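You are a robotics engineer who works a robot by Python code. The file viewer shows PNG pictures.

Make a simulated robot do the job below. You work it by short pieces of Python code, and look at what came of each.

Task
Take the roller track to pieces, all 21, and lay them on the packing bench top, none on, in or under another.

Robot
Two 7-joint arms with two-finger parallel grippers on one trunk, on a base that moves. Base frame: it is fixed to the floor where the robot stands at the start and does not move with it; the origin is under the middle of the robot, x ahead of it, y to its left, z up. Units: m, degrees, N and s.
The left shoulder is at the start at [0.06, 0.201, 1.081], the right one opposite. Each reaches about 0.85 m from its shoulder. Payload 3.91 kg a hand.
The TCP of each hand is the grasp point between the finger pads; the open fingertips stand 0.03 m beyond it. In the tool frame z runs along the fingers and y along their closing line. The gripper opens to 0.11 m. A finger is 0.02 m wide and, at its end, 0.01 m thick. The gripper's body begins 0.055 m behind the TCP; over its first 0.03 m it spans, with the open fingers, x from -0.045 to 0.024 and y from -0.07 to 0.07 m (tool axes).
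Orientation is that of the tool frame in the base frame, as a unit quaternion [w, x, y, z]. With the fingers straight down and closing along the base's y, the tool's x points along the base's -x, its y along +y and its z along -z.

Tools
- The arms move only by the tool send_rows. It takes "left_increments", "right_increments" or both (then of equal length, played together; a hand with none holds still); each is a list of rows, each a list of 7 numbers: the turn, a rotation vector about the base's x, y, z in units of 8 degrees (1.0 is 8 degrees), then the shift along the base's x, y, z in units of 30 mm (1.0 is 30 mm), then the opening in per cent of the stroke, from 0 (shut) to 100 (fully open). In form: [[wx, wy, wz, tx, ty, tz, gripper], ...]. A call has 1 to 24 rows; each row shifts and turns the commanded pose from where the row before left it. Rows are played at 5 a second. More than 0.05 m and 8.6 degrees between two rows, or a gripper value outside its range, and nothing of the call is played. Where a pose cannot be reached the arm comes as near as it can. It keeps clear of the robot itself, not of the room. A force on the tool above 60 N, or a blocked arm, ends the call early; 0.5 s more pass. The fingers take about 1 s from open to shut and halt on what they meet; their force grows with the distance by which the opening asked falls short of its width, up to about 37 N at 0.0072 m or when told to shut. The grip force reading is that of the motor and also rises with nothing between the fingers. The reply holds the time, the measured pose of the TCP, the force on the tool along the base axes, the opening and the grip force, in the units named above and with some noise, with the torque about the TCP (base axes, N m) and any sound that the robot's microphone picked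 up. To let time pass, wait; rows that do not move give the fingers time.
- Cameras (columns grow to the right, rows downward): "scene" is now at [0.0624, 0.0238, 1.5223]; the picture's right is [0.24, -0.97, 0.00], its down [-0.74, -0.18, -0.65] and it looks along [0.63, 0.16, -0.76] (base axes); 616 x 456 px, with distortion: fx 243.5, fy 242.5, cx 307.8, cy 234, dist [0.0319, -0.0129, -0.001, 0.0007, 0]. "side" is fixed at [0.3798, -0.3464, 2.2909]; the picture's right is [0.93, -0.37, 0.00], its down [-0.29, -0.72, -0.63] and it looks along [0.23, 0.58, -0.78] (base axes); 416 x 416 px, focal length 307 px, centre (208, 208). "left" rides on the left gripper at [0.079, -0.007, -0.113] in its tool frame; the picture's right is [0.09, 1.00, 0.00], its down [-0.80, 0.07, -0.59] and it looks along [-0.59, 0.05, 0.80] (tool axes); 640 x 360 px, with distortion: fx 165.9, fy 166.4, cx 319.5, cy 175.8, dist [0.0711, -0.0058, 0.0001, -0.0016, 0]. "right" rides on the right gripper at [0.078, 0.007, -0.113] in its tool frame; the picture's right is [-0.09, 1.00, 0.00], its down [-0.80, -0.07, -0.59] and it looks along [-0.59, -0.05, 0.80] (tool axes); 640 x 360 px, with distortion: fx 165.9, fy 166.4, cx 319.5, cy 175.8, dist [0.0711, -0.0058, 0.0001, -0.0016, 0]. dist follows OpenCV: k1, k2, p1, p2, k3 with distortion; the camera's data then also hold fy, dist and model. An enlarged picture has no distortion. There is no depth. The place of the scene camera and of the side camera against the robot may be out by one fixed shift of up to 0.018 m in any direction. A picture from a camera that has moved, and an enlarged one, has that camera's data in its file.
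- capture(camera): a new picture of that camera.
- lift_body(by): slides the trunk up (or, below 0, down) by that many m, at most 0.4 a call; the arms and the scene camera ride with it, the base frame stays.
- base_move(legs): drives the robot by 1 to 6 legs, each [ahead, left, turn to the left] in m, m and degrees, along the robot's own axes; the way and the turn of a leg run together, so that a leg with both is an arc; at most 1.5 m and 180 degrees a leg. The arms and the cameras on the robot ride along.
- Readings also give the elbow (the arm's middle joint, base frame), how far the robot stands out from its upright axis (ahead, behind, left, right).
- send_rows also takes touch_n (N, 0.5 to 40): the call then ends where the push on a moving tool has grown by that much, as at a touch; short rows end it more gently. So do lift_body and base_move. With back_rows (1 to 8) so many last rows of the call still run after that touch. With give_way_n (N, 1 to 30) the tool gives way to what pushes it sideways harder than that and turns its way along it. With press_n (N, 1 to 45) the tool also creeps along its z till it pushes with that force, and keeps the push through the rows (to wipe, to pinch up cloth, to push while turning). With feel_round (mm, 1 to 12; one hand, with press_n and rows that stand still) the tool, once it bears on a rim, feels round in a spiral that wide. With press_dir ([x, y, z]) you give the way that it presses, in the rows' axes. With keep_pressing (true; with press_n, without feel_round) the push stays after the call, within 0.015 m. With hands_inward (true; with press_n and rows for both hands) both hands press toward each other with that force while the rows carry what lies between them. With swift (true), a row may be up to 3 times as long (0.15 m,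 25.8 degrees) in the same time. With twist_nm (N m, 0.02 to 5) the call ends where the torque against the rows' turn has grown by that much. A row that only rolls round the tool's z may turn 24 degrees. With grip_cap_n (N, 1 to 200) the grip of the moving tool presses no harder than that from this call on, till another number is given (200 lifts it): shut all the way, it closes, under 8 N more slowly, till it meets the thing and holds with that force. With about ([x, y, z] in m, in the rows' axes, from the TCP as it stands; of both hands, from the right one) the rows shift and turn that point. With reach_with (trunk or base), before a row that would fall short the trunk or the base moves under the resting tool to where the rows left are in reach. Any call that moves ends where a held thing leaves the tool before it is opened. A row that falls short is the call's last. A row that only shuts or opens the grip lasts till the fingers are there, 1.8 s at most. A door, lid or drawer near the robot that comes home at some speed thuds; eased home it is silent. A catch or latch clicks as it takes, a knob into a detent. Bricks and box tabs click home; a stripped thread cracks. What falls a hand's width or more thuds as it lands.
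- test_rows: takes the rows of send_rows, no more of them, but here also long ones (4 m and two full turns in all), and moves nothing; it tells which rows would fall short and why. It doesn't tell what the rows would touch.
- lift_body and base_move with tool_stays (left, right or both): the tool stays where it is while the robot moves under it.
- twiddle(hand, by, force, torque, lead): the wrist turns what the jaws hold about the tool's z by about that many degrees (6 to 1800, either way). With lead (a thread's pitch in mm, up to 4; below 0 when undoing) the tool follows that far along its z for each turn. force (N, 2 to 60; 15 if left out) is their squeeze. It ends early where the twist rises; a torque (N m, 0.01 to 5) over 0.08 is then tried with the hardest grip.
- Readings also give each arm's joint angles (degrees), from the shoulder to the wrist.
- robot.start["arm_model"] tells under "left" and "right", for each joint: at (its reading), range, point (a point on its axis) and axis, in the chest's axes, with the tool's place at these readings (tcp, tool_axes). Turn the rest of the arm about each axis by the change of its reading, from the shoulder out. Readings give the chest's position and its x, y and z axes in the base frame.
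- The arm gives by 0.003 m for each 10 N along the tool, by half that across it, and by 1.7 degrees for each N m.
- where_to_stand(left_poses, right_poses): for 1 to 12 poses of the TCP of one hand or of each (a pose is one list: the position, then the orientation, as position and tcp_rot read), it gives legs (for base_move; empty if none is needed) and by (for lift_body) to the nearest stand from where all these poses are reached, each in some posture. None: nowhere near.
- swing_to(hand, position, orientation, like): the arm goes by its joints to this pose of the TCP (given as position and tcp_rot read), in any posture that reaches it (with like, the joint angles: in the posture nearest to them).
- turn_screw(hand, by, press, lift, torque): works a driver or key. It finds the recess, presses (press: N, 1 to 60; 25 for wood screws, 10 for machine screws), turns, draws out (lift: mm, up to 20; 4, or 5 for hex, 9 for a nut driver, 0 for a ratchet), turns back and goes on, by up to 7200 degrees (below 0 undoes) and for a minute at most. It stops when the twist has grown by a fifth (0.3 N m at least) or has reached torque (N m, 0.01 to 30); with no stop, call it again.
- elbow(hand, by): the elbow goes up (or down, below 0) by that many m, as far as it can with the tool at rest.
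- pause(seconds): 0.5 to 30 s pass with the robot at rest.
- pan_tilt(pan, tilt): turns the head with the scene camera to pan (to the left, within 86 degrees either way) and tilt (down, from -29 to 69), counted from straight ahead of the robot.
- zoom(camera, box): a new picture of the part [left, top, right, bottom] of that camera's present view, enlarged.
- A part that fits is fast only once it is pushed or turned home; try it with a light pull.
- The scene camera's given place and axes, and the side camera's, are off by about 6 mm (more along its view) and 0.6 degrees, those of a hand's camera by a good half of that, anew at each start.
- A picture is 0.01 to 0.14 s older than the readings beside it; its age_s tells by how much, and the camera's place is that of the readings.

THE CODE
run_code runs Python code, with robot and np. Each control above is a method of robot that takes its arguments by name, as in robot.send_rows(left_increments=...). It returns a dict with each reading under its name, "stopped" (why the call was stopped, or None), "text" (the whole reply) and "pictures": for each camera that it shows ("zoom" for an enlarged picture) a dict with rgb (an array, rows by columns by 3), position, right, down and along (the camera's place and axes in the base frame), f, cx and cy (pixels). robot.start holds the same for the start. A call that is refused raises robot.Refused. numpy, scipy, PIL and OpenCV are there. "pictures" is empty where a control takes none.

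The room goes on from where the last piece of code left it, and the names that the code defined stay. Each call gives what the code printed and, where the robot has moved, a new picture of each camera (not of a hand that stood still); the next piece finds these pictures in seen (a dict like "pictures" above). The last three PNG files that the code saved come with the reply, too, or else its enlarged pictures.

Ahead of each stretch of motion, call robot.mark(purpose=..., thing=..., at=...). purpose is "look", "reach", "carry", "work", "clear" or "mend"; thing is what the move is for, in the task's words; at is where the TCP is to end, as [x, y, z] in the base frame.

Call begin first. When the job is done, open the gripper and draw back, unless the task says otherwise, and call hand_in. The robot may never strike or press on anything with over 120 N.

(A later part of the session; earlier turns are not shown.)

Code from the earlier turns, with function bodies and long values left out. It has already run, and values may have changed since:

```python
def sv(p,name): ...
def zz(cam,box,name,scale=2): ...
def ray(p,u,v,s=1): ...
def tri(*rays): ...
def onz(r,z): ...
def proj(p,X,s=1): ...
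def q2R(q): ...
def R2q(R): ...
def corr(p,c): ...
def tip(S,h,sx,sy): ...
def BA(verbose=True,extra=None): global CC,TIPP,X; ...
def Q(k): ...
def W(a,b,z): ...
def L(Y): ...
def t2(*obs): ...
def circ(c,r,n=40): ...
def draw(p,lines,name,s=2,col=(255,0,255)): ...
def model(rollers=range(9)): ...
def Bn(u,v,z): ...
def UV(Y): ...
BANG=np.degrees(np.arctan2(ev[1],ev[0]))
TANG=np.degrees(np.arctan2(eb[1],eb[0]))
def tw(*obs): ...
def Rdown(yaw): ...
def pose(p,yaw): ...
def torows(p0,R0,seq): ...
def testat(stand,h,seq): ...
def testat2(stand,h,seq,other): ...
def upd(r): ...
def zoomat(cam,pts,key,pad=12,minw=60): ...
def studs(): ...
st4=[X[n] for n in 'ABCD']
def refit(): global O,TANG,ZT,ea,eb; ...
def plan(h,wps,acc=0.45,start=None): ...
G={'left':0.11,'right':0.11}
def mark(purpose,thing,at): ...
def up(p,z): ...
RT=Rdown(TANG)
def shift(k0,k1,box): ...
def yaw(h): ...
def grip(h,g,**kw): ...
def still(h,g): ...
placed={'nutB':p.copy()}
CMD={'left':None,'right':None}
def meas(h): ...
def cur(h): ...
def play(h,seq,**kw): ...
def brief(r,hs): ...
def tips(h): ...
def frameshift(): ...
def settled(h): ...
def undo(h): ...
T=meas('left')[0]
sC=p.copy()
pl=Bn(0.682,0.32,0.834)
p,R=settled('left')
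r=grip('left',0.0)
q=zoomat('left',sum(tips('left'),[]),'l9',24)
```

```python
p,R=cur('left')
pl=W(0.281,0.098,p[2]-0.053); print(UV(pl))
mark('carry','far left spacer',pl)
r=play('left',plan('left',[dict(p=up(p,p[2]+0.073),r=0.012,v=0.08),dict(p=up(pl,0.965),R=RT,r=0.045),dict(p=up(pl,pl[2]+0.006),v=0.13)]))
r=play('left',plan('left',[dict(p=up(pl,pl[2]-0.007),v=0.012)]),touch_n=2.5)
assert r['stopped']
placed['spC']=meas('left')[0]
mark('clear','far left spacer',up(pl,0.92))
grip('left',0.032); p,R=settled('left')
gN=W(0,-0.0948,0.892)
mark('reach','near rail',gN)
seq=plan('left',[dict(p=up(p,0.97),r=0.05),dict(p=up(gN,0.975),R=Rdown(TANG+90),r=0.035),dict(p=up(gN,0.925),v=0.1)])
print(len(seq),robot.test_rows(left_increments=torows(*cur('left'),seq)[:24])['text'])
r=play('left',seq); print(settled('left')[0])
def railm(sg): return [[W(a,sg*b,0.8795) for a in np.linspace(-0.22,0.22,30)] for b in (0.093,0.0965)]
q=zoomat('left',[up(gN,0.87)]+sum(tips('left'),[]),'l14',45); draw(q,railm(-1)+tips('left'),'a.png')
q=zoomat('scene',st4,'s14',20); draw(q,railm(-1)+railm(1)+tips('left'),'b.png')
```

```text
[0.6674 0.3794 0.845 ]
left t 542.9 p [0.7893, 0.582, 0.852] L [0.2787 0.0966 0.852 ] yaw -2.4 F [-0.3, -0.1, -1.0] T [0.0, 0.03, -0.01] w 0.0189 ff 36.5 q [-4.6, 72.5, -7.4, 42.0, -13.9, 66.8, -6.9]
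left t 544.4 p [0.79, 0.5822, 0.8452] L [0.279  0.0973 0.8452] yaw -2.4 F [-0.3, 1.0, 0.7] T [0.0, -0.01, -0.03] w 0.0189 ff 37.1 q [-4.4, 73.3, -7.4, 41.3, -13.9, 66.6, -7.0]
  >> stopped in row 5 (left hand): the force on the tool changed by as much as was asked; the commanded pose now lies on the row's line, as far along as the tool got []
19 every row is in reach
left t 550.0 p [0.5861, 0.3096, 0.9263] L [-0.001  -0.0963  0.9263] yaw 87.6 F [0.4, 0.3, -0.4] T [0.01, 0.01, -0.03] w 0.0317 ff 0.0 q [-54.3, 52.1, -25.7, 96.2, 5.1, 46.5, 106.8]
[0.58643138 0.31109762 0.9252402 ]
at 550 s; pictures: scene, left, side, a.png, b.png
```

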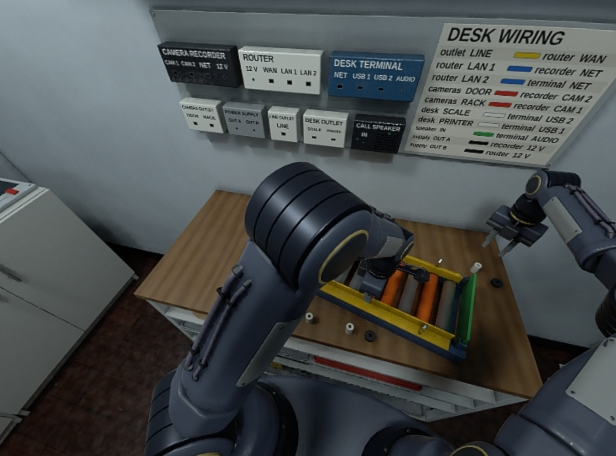

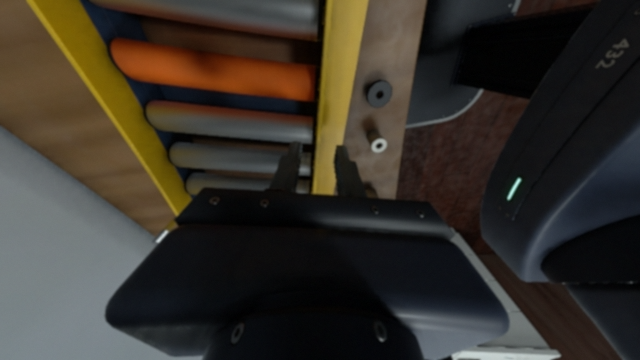

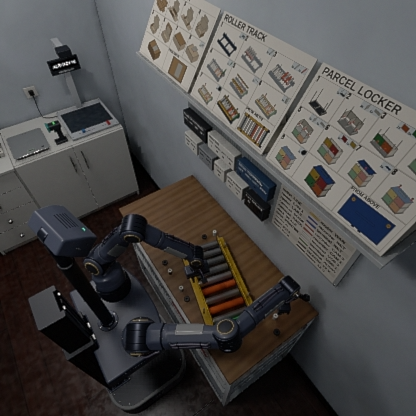

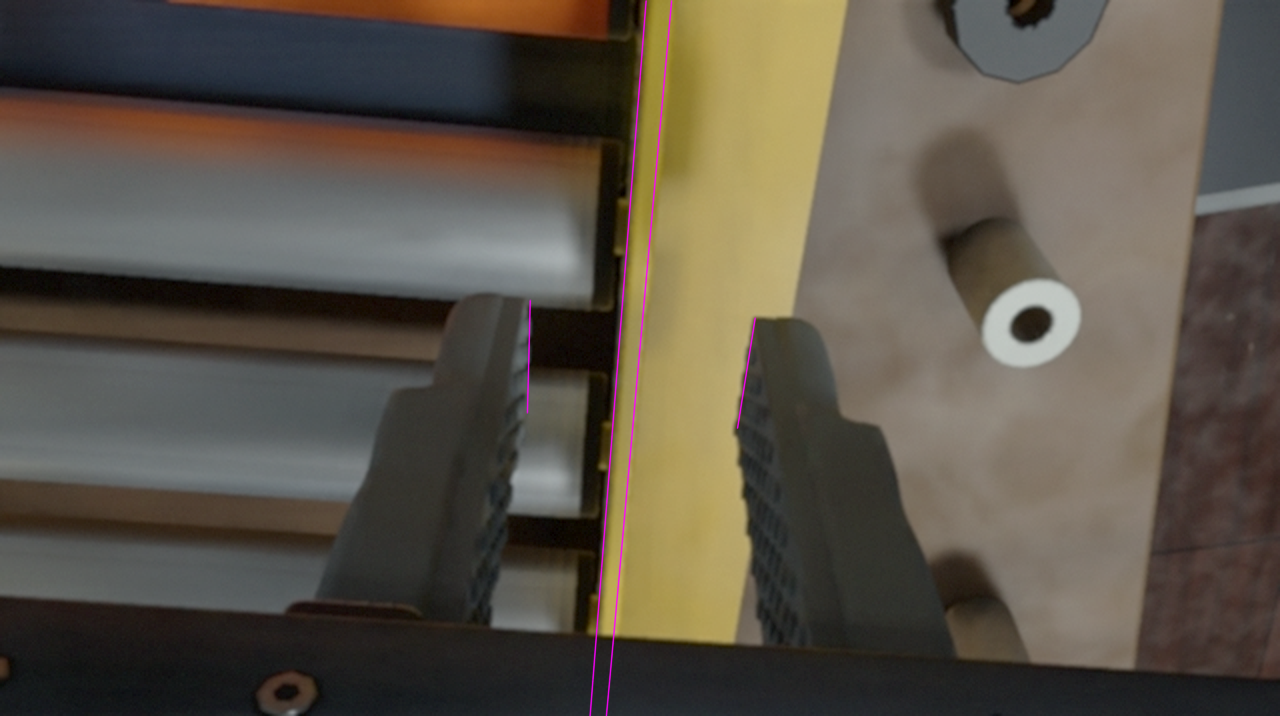

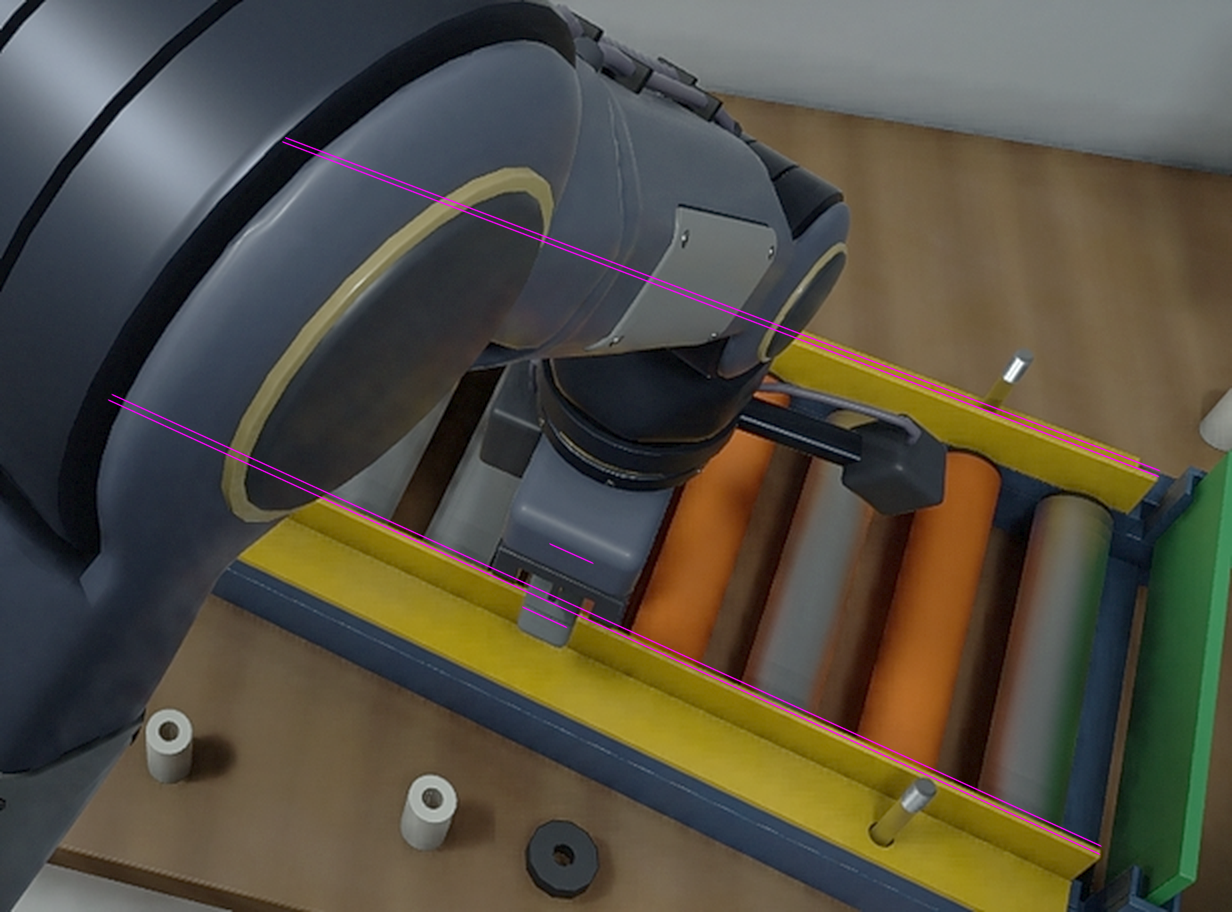

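```python
T=meas('left')[0]
r=play('left',plan('left',[dict(p=up(gN,0.893)-(T-CMD['left'][0])*0.7,v=0.07)]))
r=grip('left',0.0); brief(r,['left'])
F=np.array(r.get('left_mean force',r['left_force']))
assert np.linalg.norm(F)<8 and 0.0005<r['left_width']<0.007
p,R=cur('left'); plN=Bn(1.07,0.25,0.893-0.049)
mark('carry','near rail',plN)
r=play('left',plan('left',[dict(p=up(p,p[2]+0.075),v=0.06)]))
q=zoomat('scene',st4,'s15',20); draw(q,[],'a.png')
q=zoomat('side',st4,'d15',20); draw(q,[],'b.png')
```

```text
left t 551.0 p [0.5856, 0.3088, 0.892] L [-0.0019 -0.0968  0.892 ] yaw 87.6 F [-1.0, -0.1, -0.2] T [0.03, 0.0, 0.0] w 0.0317 ff 0.0 q [-52.7, 56.1, -24.6, 96.7, 6.1, 42.0, 106.2]
left t 552.0 p [0.5861, 0.309, 0.8922] L [-0.0016 -0.0963  0.8922] yaw 87.7 F [-0.2, 0.6, 0.3] T [-0.02, 0.03, 0.09] w 0.0037 ff 36.9 q [-52.6, 56.1, -24.7, 96.5, 6.1, 42.2, 106.3]
  >> None ['left_mean force: [-0.18, 0.2, 0.13]', 'right_mean force: [-0.07, 0.17, -0.13]']
left t 554.2 p [0.5862, 0.3072, 0.9669] L [-0.0034 -0.0961  0.9669] yaw 87.4 F [-0.5, -0.6, -2.7] T [0.02, -0.01, 0.01] w 0.0037 ff 36.5 q [-56.5, 48.0, -27.1, 94.1, 4.3, 53.1, 107.6]
at 554 s; pictures: scene, left, side, a.png, b.png
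```

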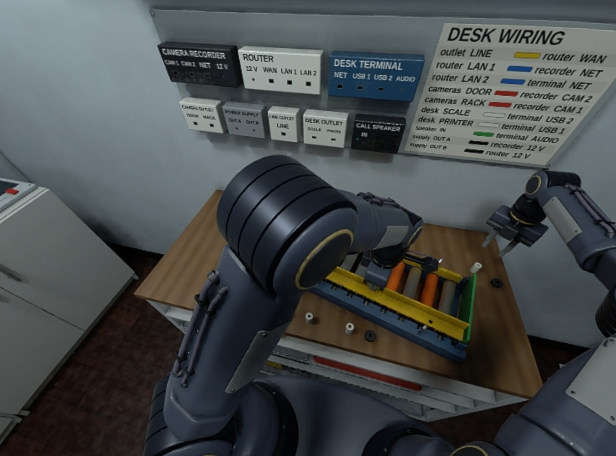

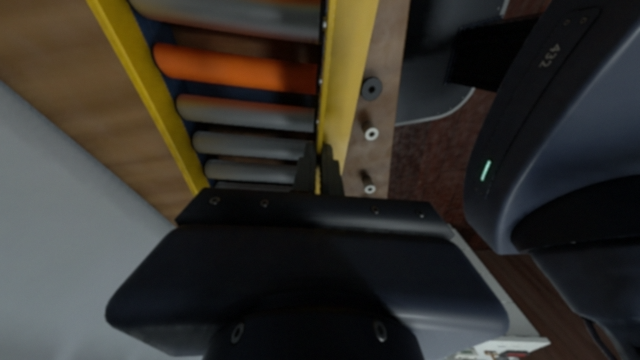

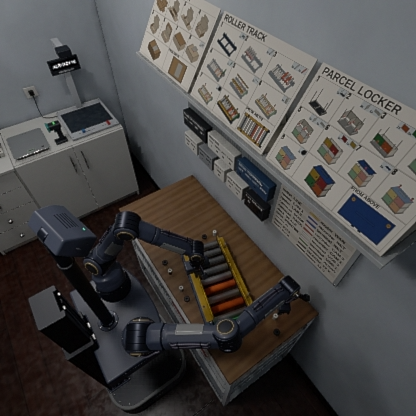

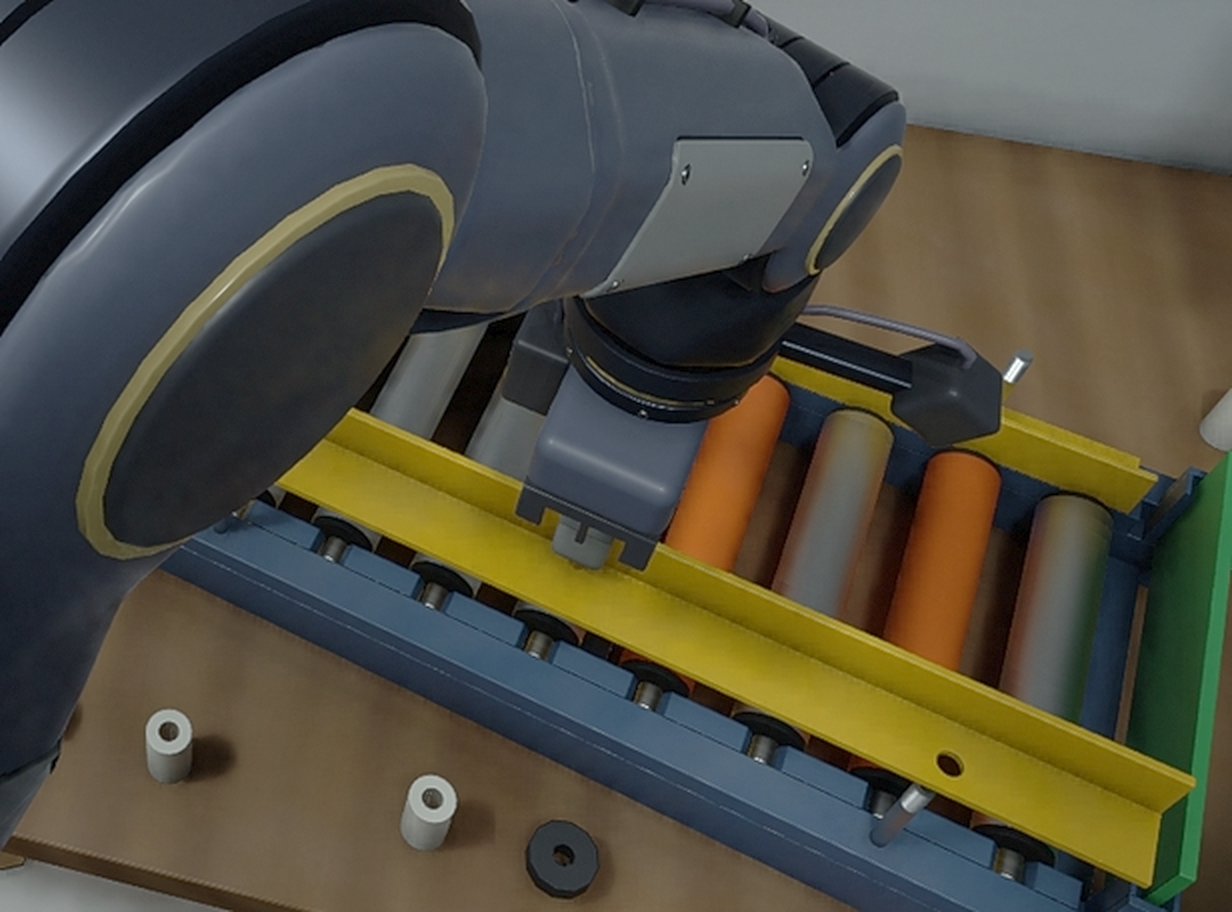

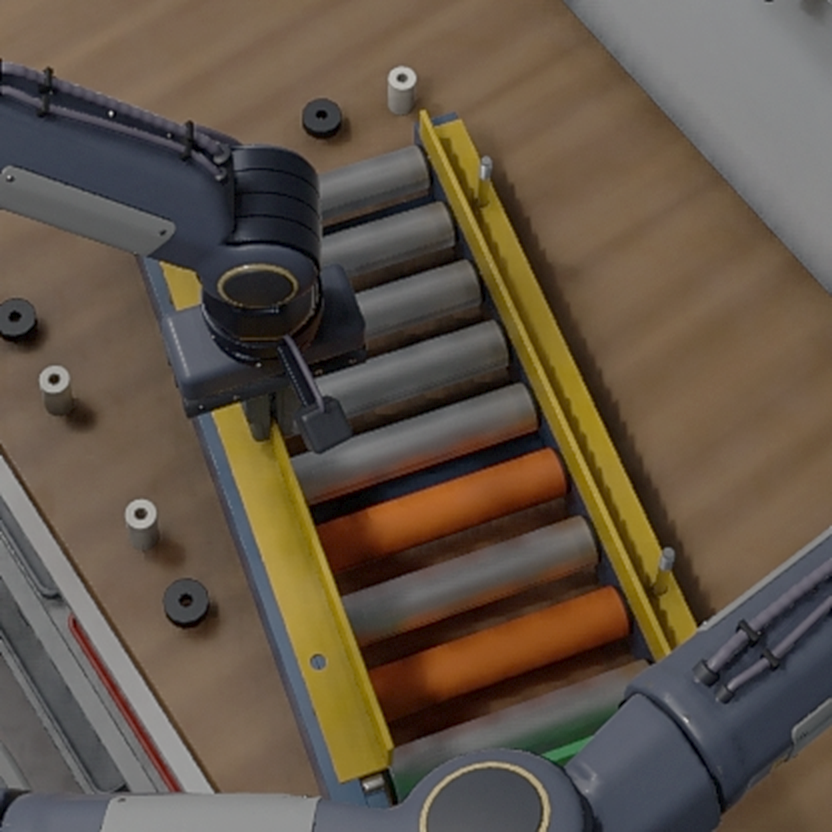

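```python
Y,e=tw(('s15',1193,778,2),('d15',389,750,2)); print(L(Y),e)
assert abs(Y[2]-0.954)<0.008
p,R=cur('left')
seq=plan('left',[dict(p=Bn(0.75,0.19,0.975),R=Rdown(55),r=0.08,v=0.19),dict(p=up(plN,0.95),R=Rdown(BANG),r=0.05,v=0.19),dict(p=up(plN,plN[2]+0.008),v=0.1)])
print(len(seq),robot.test_rows(left_increments=torows(*cur('left'),seq)[:24])['text'])
r=play('left',seq)
r=play('left',plan('left',[dict(p=up(plN,plN[2]-0.007),v=0.012)]),touch_n=4)
q=zoomat('scene',[Bn(1.08,0.03,0.8),Bn(1.08,0.47,0.8)],'s16',20); draw(q,[],'a.png')
q=zoomat('side',[Bn(1.08,0.03,0.8),Bn(1.08,0.47,0.8)],'d16',10); draw(q,[],'b.png')
```

```text
[-0.2211 -0.0945  0.9517] [0.0005, 0.0005]
23 every row is in reach
left t 560.2 p [0.5762, 0.9473, 0.8506] L [ 0.6358 -0.1299  0.8506] yaw 11.8 F [-1.1, -0.2, -1.7] T [-0.08, -0.03, 0.0] w 0.0037 ff 36.9 q [32.0, 59.8, -12.8, 42.0, -5.3, 66.7, -36.3]
left t 562.1 p [0.5768, 0.9472, 0.8436] L [ 0.6358 -0.1293  0.8436] yaw 11.8 F [-0.3, -0.1, -1.9] T [0.0, -0.09, 0.01] w 0.0037 ff 36.7 q [32.3, 60.3, -12.6, 42.4, -5.2, 65.4, -36.5]
  >> stopped in row 7 (left hand): the force on the tool changed by as much as was asked; the commanded pose now lies on the row's line, as far along as the tool got []
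at 562 s; pictures: scene, left, side, a.png, b.png
```

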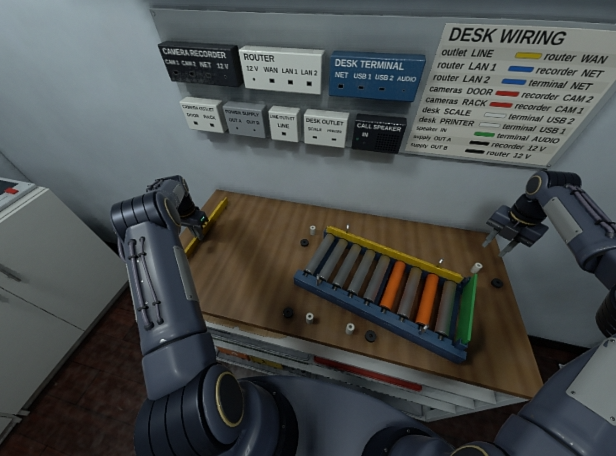

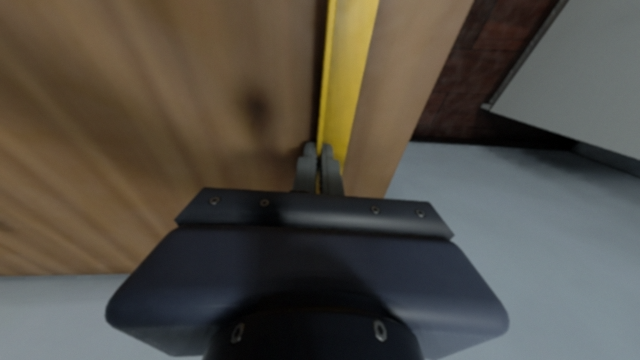

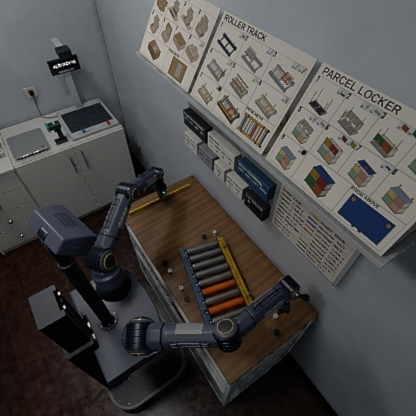

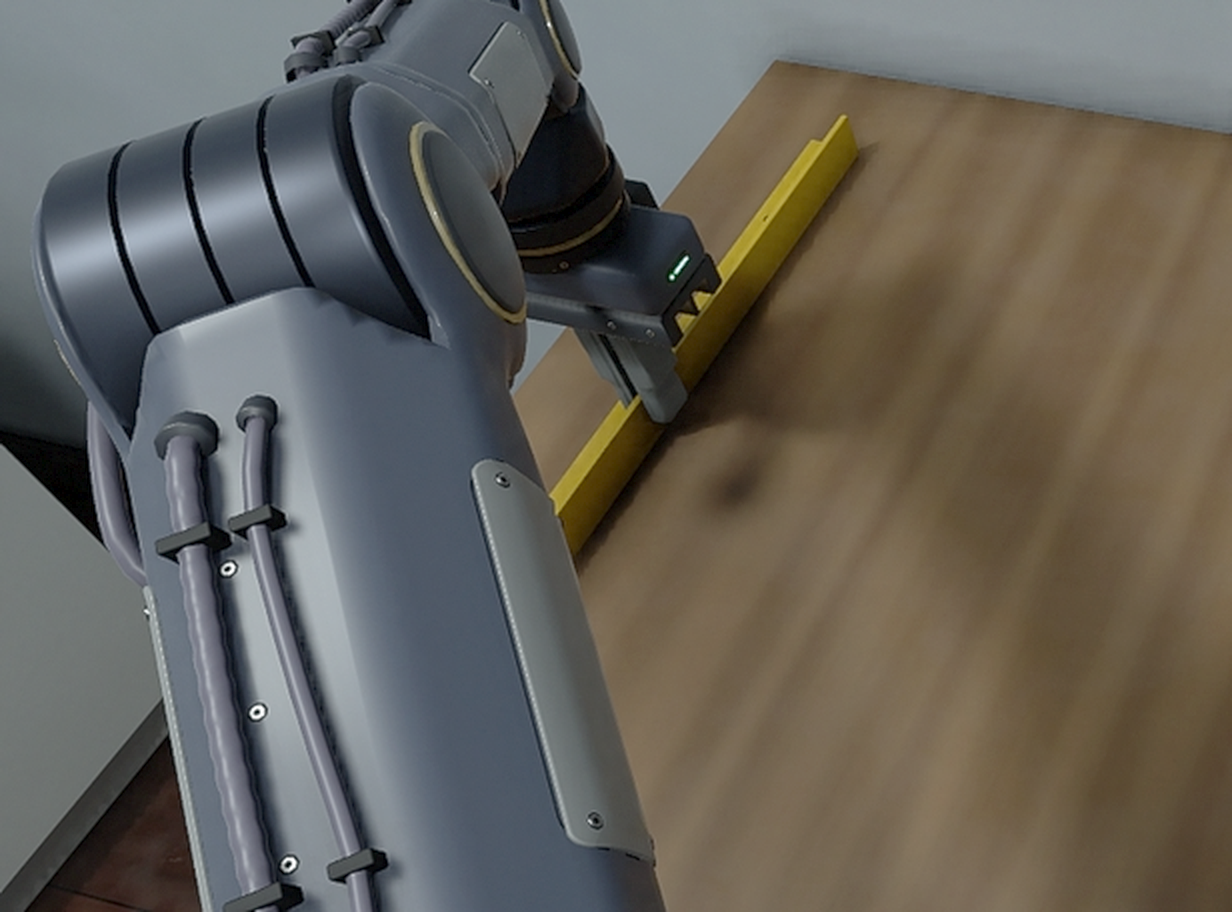

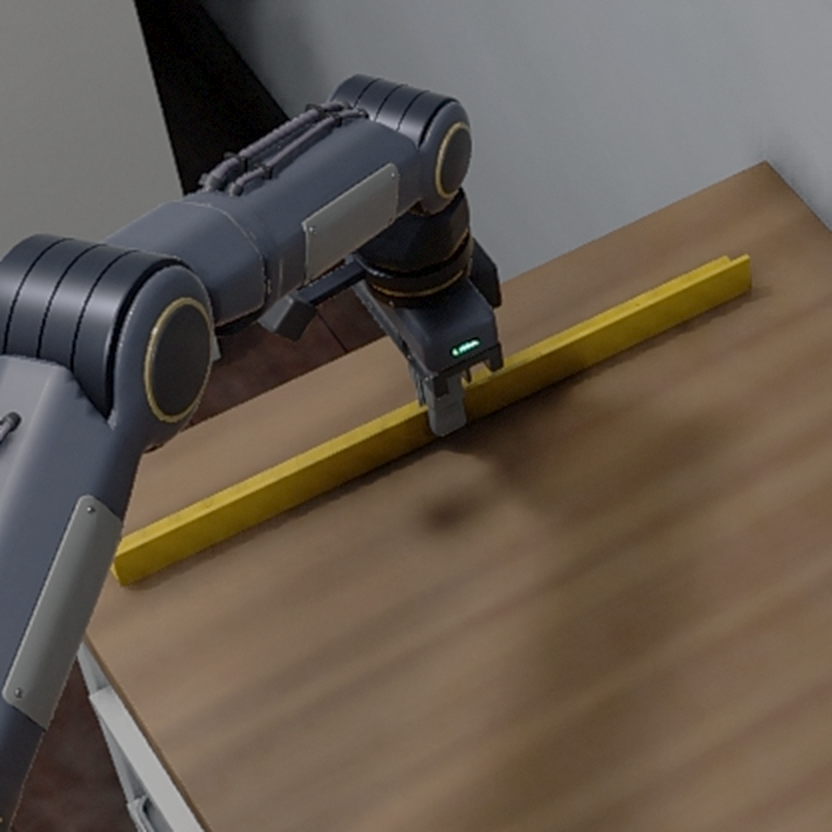

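```python
p=meas('left')[0]; placed['railN']=p
mark('clear','near rail',up(p,0.92))
grip('left',0.024); p,R=settled('left')
r=play('left',plan('left',[dict(p=up(p,0.89),r=0.03,v=0.15),dict(p=Bn(1.02,0.245,0.93))]))
gF=W(0,0.0935,0.893)
mark('reach','far rail',gF)
p,R=cur('right')
seq=plan('right',[dict(p=up(0.7*p+0.3*gF,0.97),R=Rdown(132),r=0.04),dict(p=up(gF,0.965),R=Rdown(TANG+90),g=0.03,r=0.03),dict(p=up(gF,0.925),v=0.1)])
print(len(seq),robot.test_rows(right_increments=torows(*cur('right'),seq)[:24])['text'])
r=play('right',seq); print(settled('right')[0])
q=zoomat('right',[up(gF,0.87)]+sum(tips('right'),[]),'r14',45); draw(q,railm(1)+tips('right'),'a.png')
```

```text
left t 564.4 p [0.584, 0.8996, 0.931] L [ 0.5885 -0.1204  0.931 ] yaw 11.8 F [0.0, 0.9, 0.1] T [0.04, -0.03, 0.01] w 0.0233 ff 0.0 q [24.3, 47.4, -13.8, 54.9, -7.1, 67.6, -31.4]
13 every row is in reach
right t 567.4 p [0.7744, 0.3053, 0.9239] L [0.0017 0.092  0.9239] yaw 87.9 F [-0.7, 0.4, -0.3] T [-0.04, 0.0, 0.0] w 0.0299 ff 0.1 q [9.2, 64.6, 44.4, 66.1, -60.7, 77.9, -34.7]
[0.77588946 0.30592268 0.92271682]
at 567 s; pictures: scene, right, left, side, a.png
```

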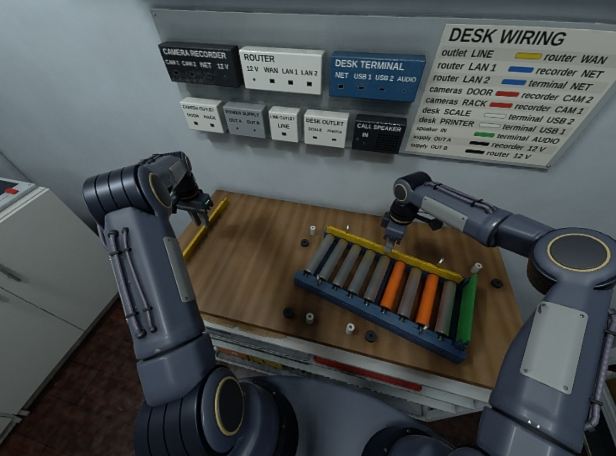

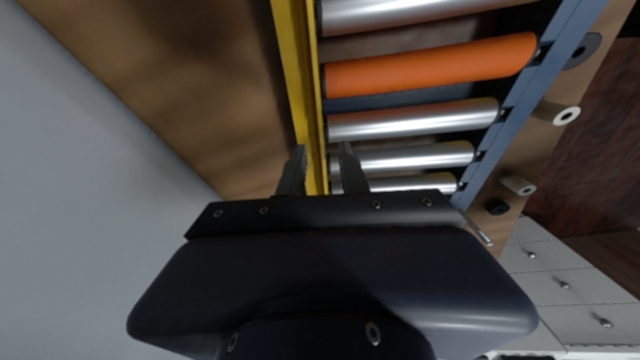

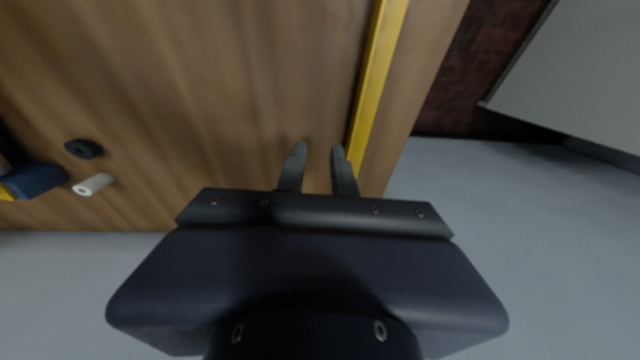

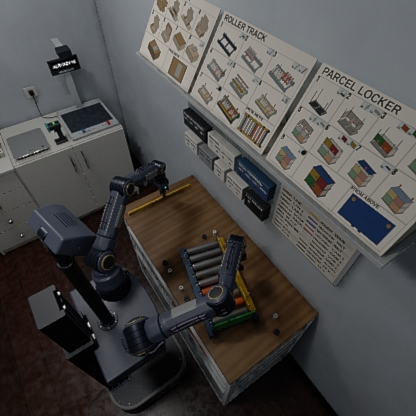

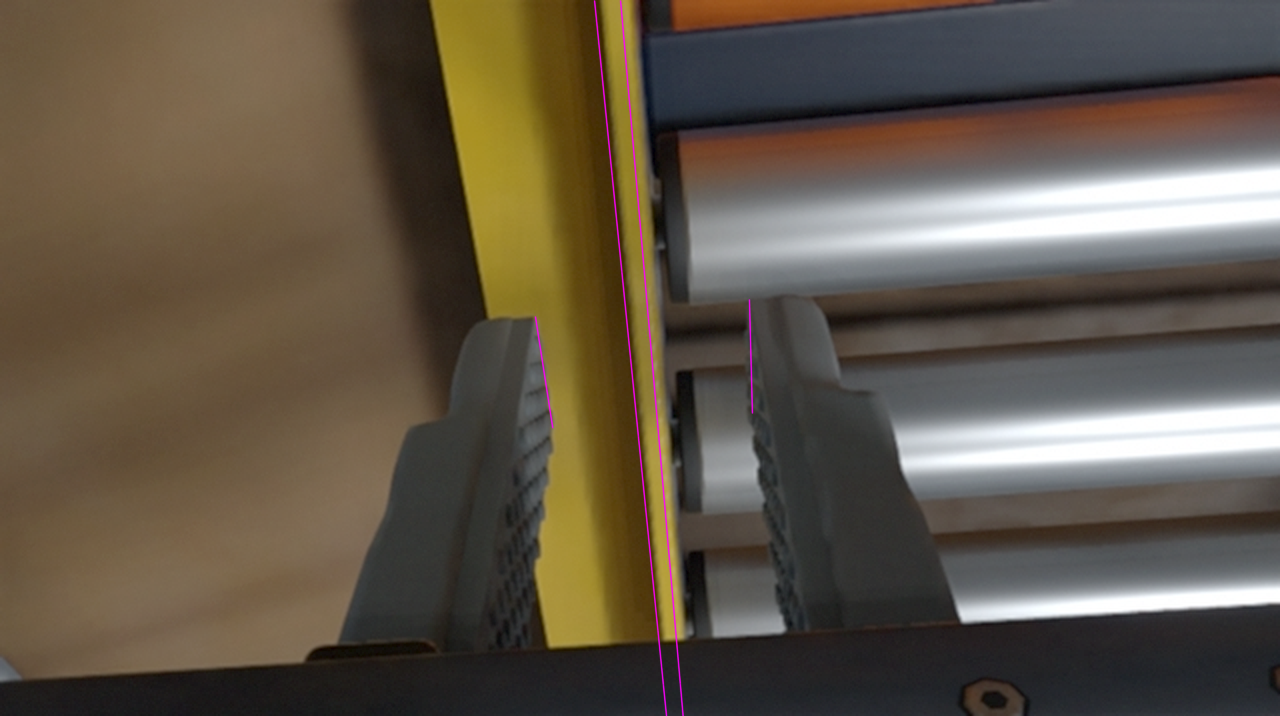

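```python
T=meas('right')[0]
r=play('right',plan('right',[dict(p=W(0,0.0937,0.893)-(T-CMD['right'][0])*0.7,v=0.07)]))
r=grip('right',0.0); brief(r,['right'])
F=np.array(r.get('right_mean force',r['right_force']))
assert np.linalg.norm(F)<8 and 0.0005<r['right_width']<0.007
p,R=cur('right'); plF=W(0,0.162,0.8435)
mark('carry','far rail',plF)
r=play('right',plan('right',[dict(p=up(p,p[2]+0.074),v=0.06)]))
q=zoomat('scene',st4,'s15',30); draw(q,[[W(a,0.0945,0.8795+0.073) for a in (-0.22,0.22)]],'a.png')
```

```text
right t 568.5 p [0.7743, 0.3037, 0.8936] L [1.000e-04 9.200e-02 8.936e-01] yaw 87.9 F [-1.1, 0.5, -0.8] T [0.0, -0.02, -0.01] w 0.0299 ff 0.0 q [10.0, 66.8, 42.6, 66.9, -61.9, 74.6, -34.3]
right t 569.3 p [0.7742, 0.3042, 0.8939] L [6.000e-04 9.190e-02 8.939e-01] yaw 87.9 F [0.6, 0.2, 1.3] T [-0.02, -0.06, -0.03] w 0.0035 ff 36.7 q [9.9, 66.8, 42.6, 66.8, -61.9, 74.7, -34.3]
  >> None ['left_mean force: [-0.02, -0.01, 0.11]', 'right_mean force: [-0.07, 0.09, -0.1]']
right t 571.1 p [0.7743, 0.3037, 0.967] L [1.00e-04 9.20e-02 9.67e-01] yaw 87.9 F [-0.2, -0.2, -3.9] T [0.01, 0.07, 0.0] w 0.0034 ff 36.9 q [7.8, 61.0, 45.8, 64.0, -58.2, 82.7, -36.3]
at 571 s; pictures: scene, right, side, a.png
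```

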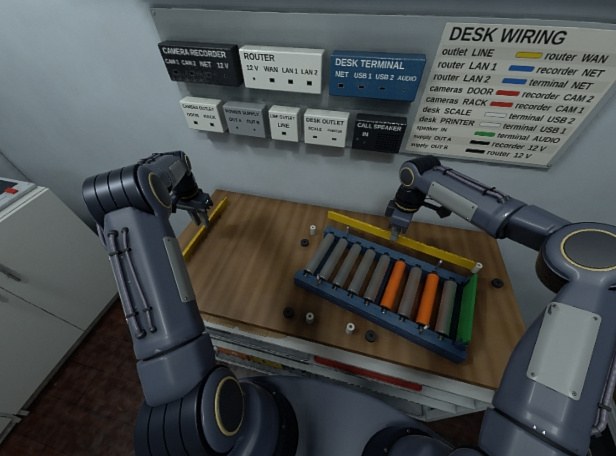

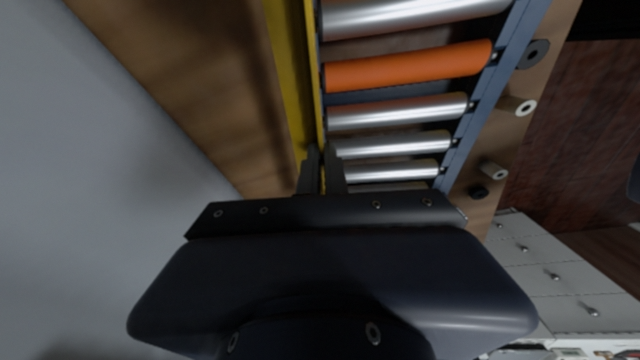

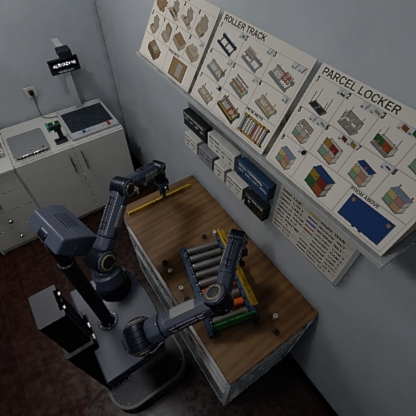

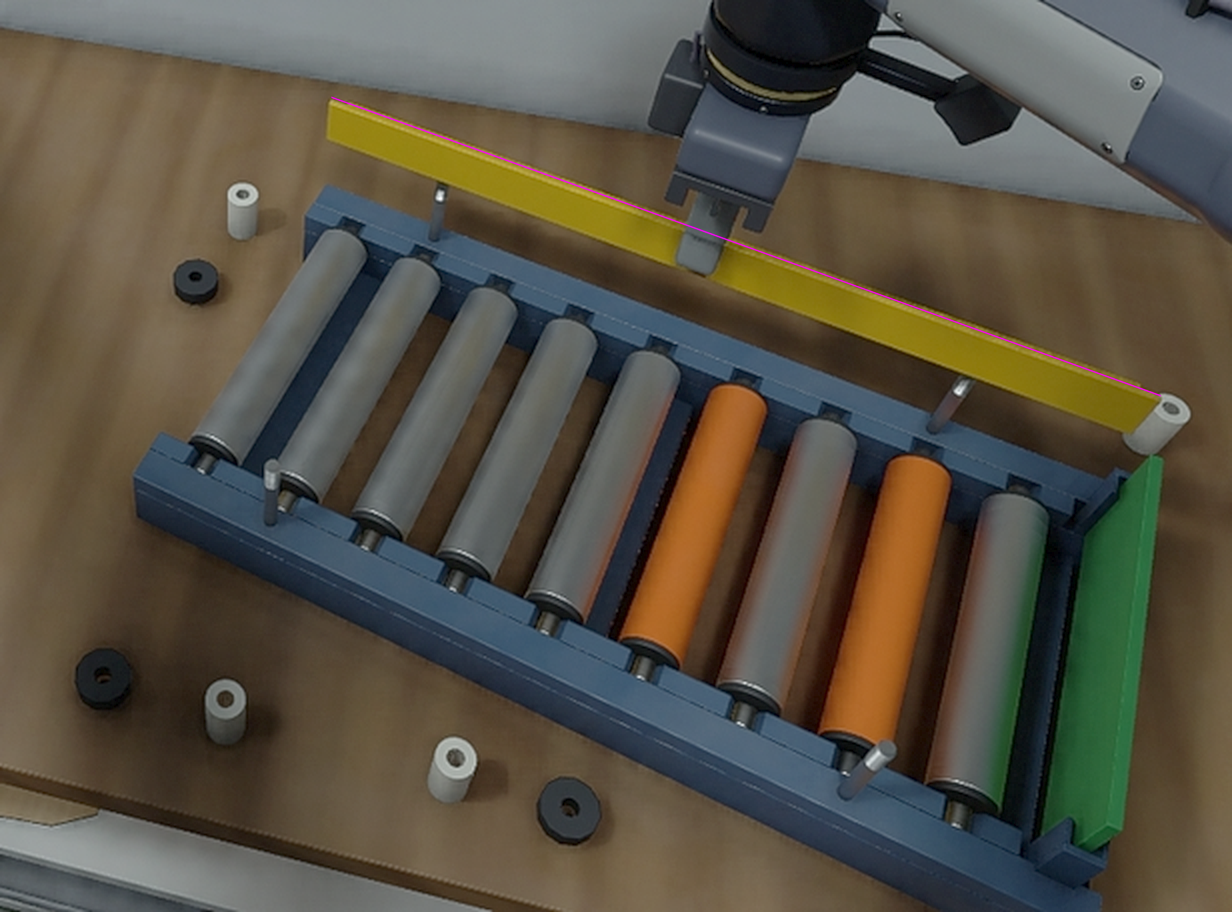

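```python
p,R=cur('right')
r=play('right',plan('right',[dict(p=up(plF,p[2]),r=0.025,v=0.12),dict(p=up(plF,plF[2]+0.007),v=0.1)]))
r=play('right',plan('right',[dict(p=up(plF,plF[2]-0.007),v=0.012)]),touch_n=4)
def box(a0,a1,b0,b1,z0,z1):
    ls=[[W(a0,b0,z),W(a1,b0,z),W(a1,b1,z),W(a0,b1,z),W(a0,b0,z)] for z in (z0,z1)]
    return ls+[[W(a,b,z0),W(a,b,z1)] for a in (a0,a1) for b in (b0,b1)]
gs=box(-0.2435,-0.2375,-0.1,0.1,0.84,0.9035)
q=zoomat('scene',sum(gs,[]),'s17',10); draw(q,gs,'a.png')
draw(Q('d2'),gs,'b.png'); draw(Q('l4'),gs,'c.png')
```

```text
right t 573.6 p [0.8414, 0.3016, 0.8494] L [5.000e-04 1.591e-01 8.494e-01] yaw 87.9 F [0.1, 0.4, -2.8] T [0.0, -0.01, -0.01] w 0.0034 ff 37.3 q [6.5, 78.9, 40.5, 43.4, -62.5, 76.8, -47.4]
right t 575.0 p [0.8421, 0.303, 0.8436] L [0.0019 0.1598 0.8436] yaw 87.9 F [0.6, -1.2, -1.1] T [0.02, -0.01, -0.01] w 0.0034 ff 37.2 q [6.3, 79.6, 40.1, 42.8, -62.5, 76.3, -47.5]
  >> stopped in row 5 (right hand): the force on the tool changed by as much as was asked; the commanded pose now lies on the row's line, as far along as the tool got []
at 575 s; pictures: scene, right, side, a.png, b.png, c.png
```

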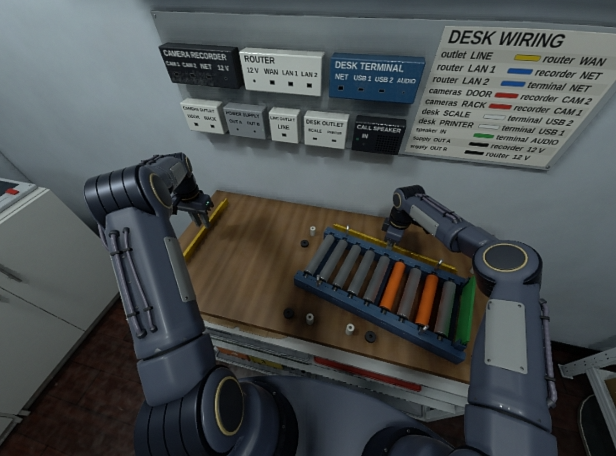

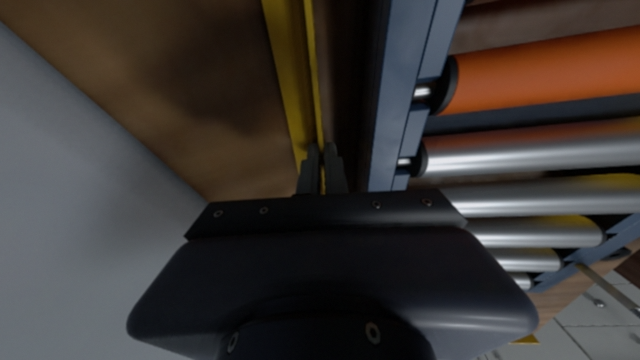

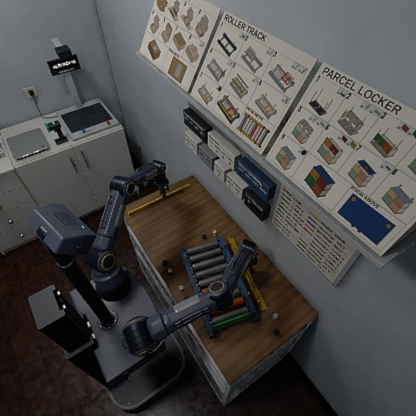

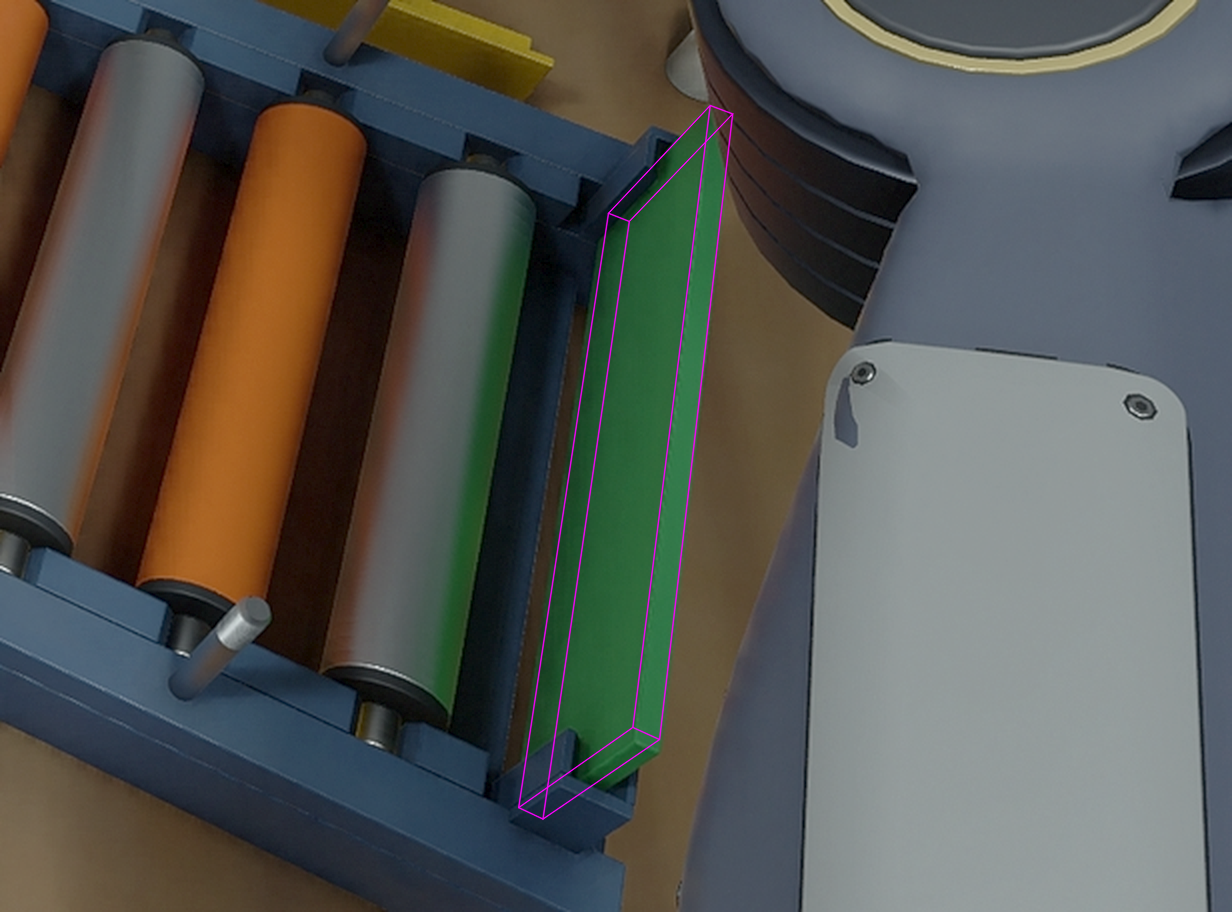

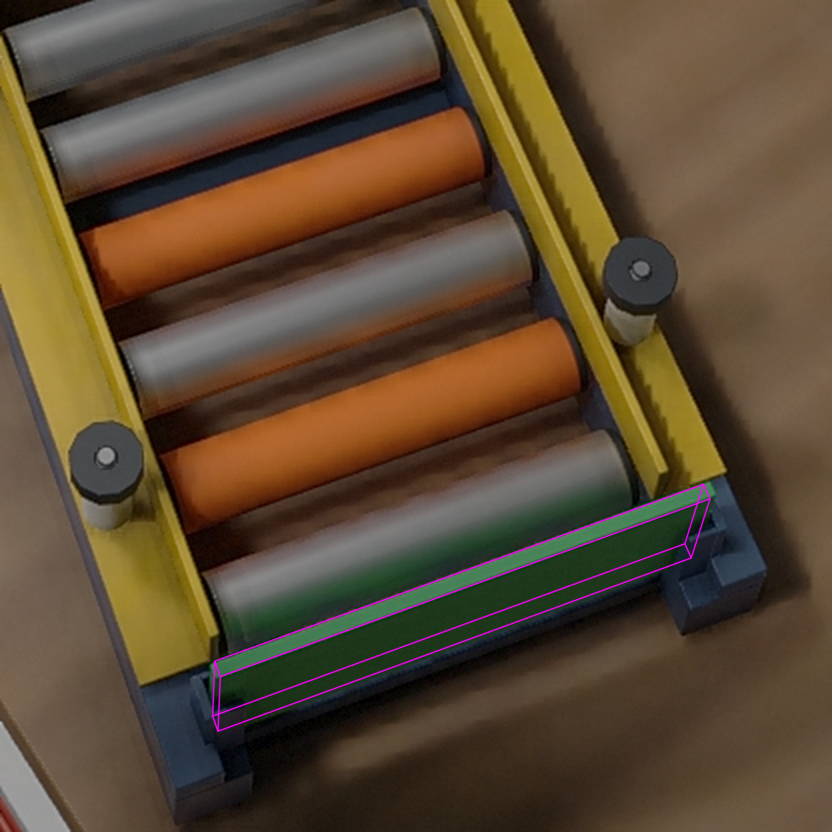

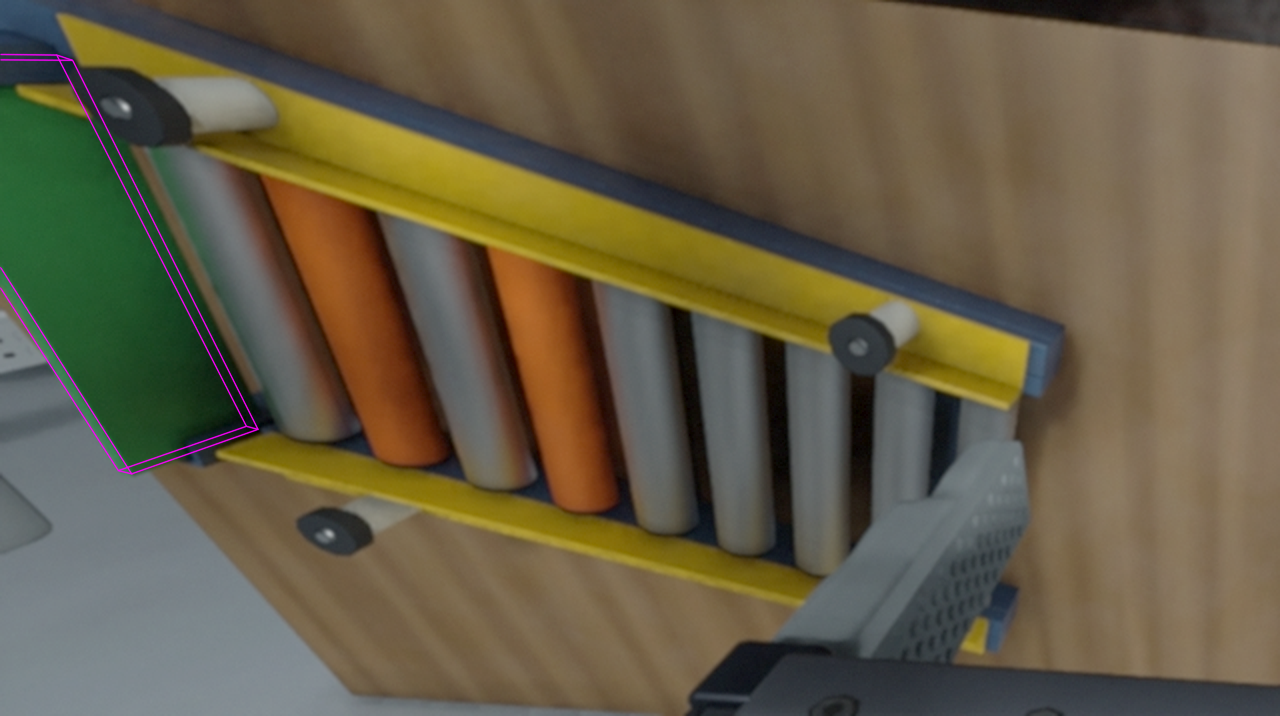

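```python
p=meas('right')[0]; placed['railF']=p
mark('clear','far rail',up(p,0.92))
grip('right',0.018); p,R=settled('right')
gS=W(-0.2405,0.0,0.919)
mark('reach','end stop',gS)
seq=plan('right',[dict(p=up(p,0.90),r=0.015,v=0.15),dict(p=up(0.85*p+0.15*gS,0.97),R=Rdown(70),r=0.04),dict(p=up(gS,0.98),R=RT,g=0.03,r=0.025),dict(p=up(gS,0.948),v=0.1)])
print(len(seq),robot.test_rows(right_increments=torows(*cur('right'),seq)[:24])['text'])
r=play('right',seq); print(settled('right')[0])
gs=box(-0.2435,-0.2375,-0.1015,0.1015,0.835,0.905)
q=zoomat('right',[up(gS,0.9)]+sum(tips('right'),[]),'r18',60); draw(q,gs+tips('right'),'a.png')
q=zoomat('scene',sum(gs,[]),'s18',10); draw(q,gs+tips('right'),'b.png')
```

```text
17 every row is in reach
right t 580.0 p [0.6707, 0.0652, 0.9487] L [-0.2421 -0.0027  0.9487] yaw -1.7 F [-1.0, -0.5, 0.0] T [-0.01, -0.02, 0.0] w 0.0303 ff 0.0 q [37.7, 29.4, 34.6, 103.8, -44.4, 57.4, 34.0]
[0.67182283 0.06426256 0.94797629]
at 580 s; pictures: scene, right, side, a.png, b.png
```

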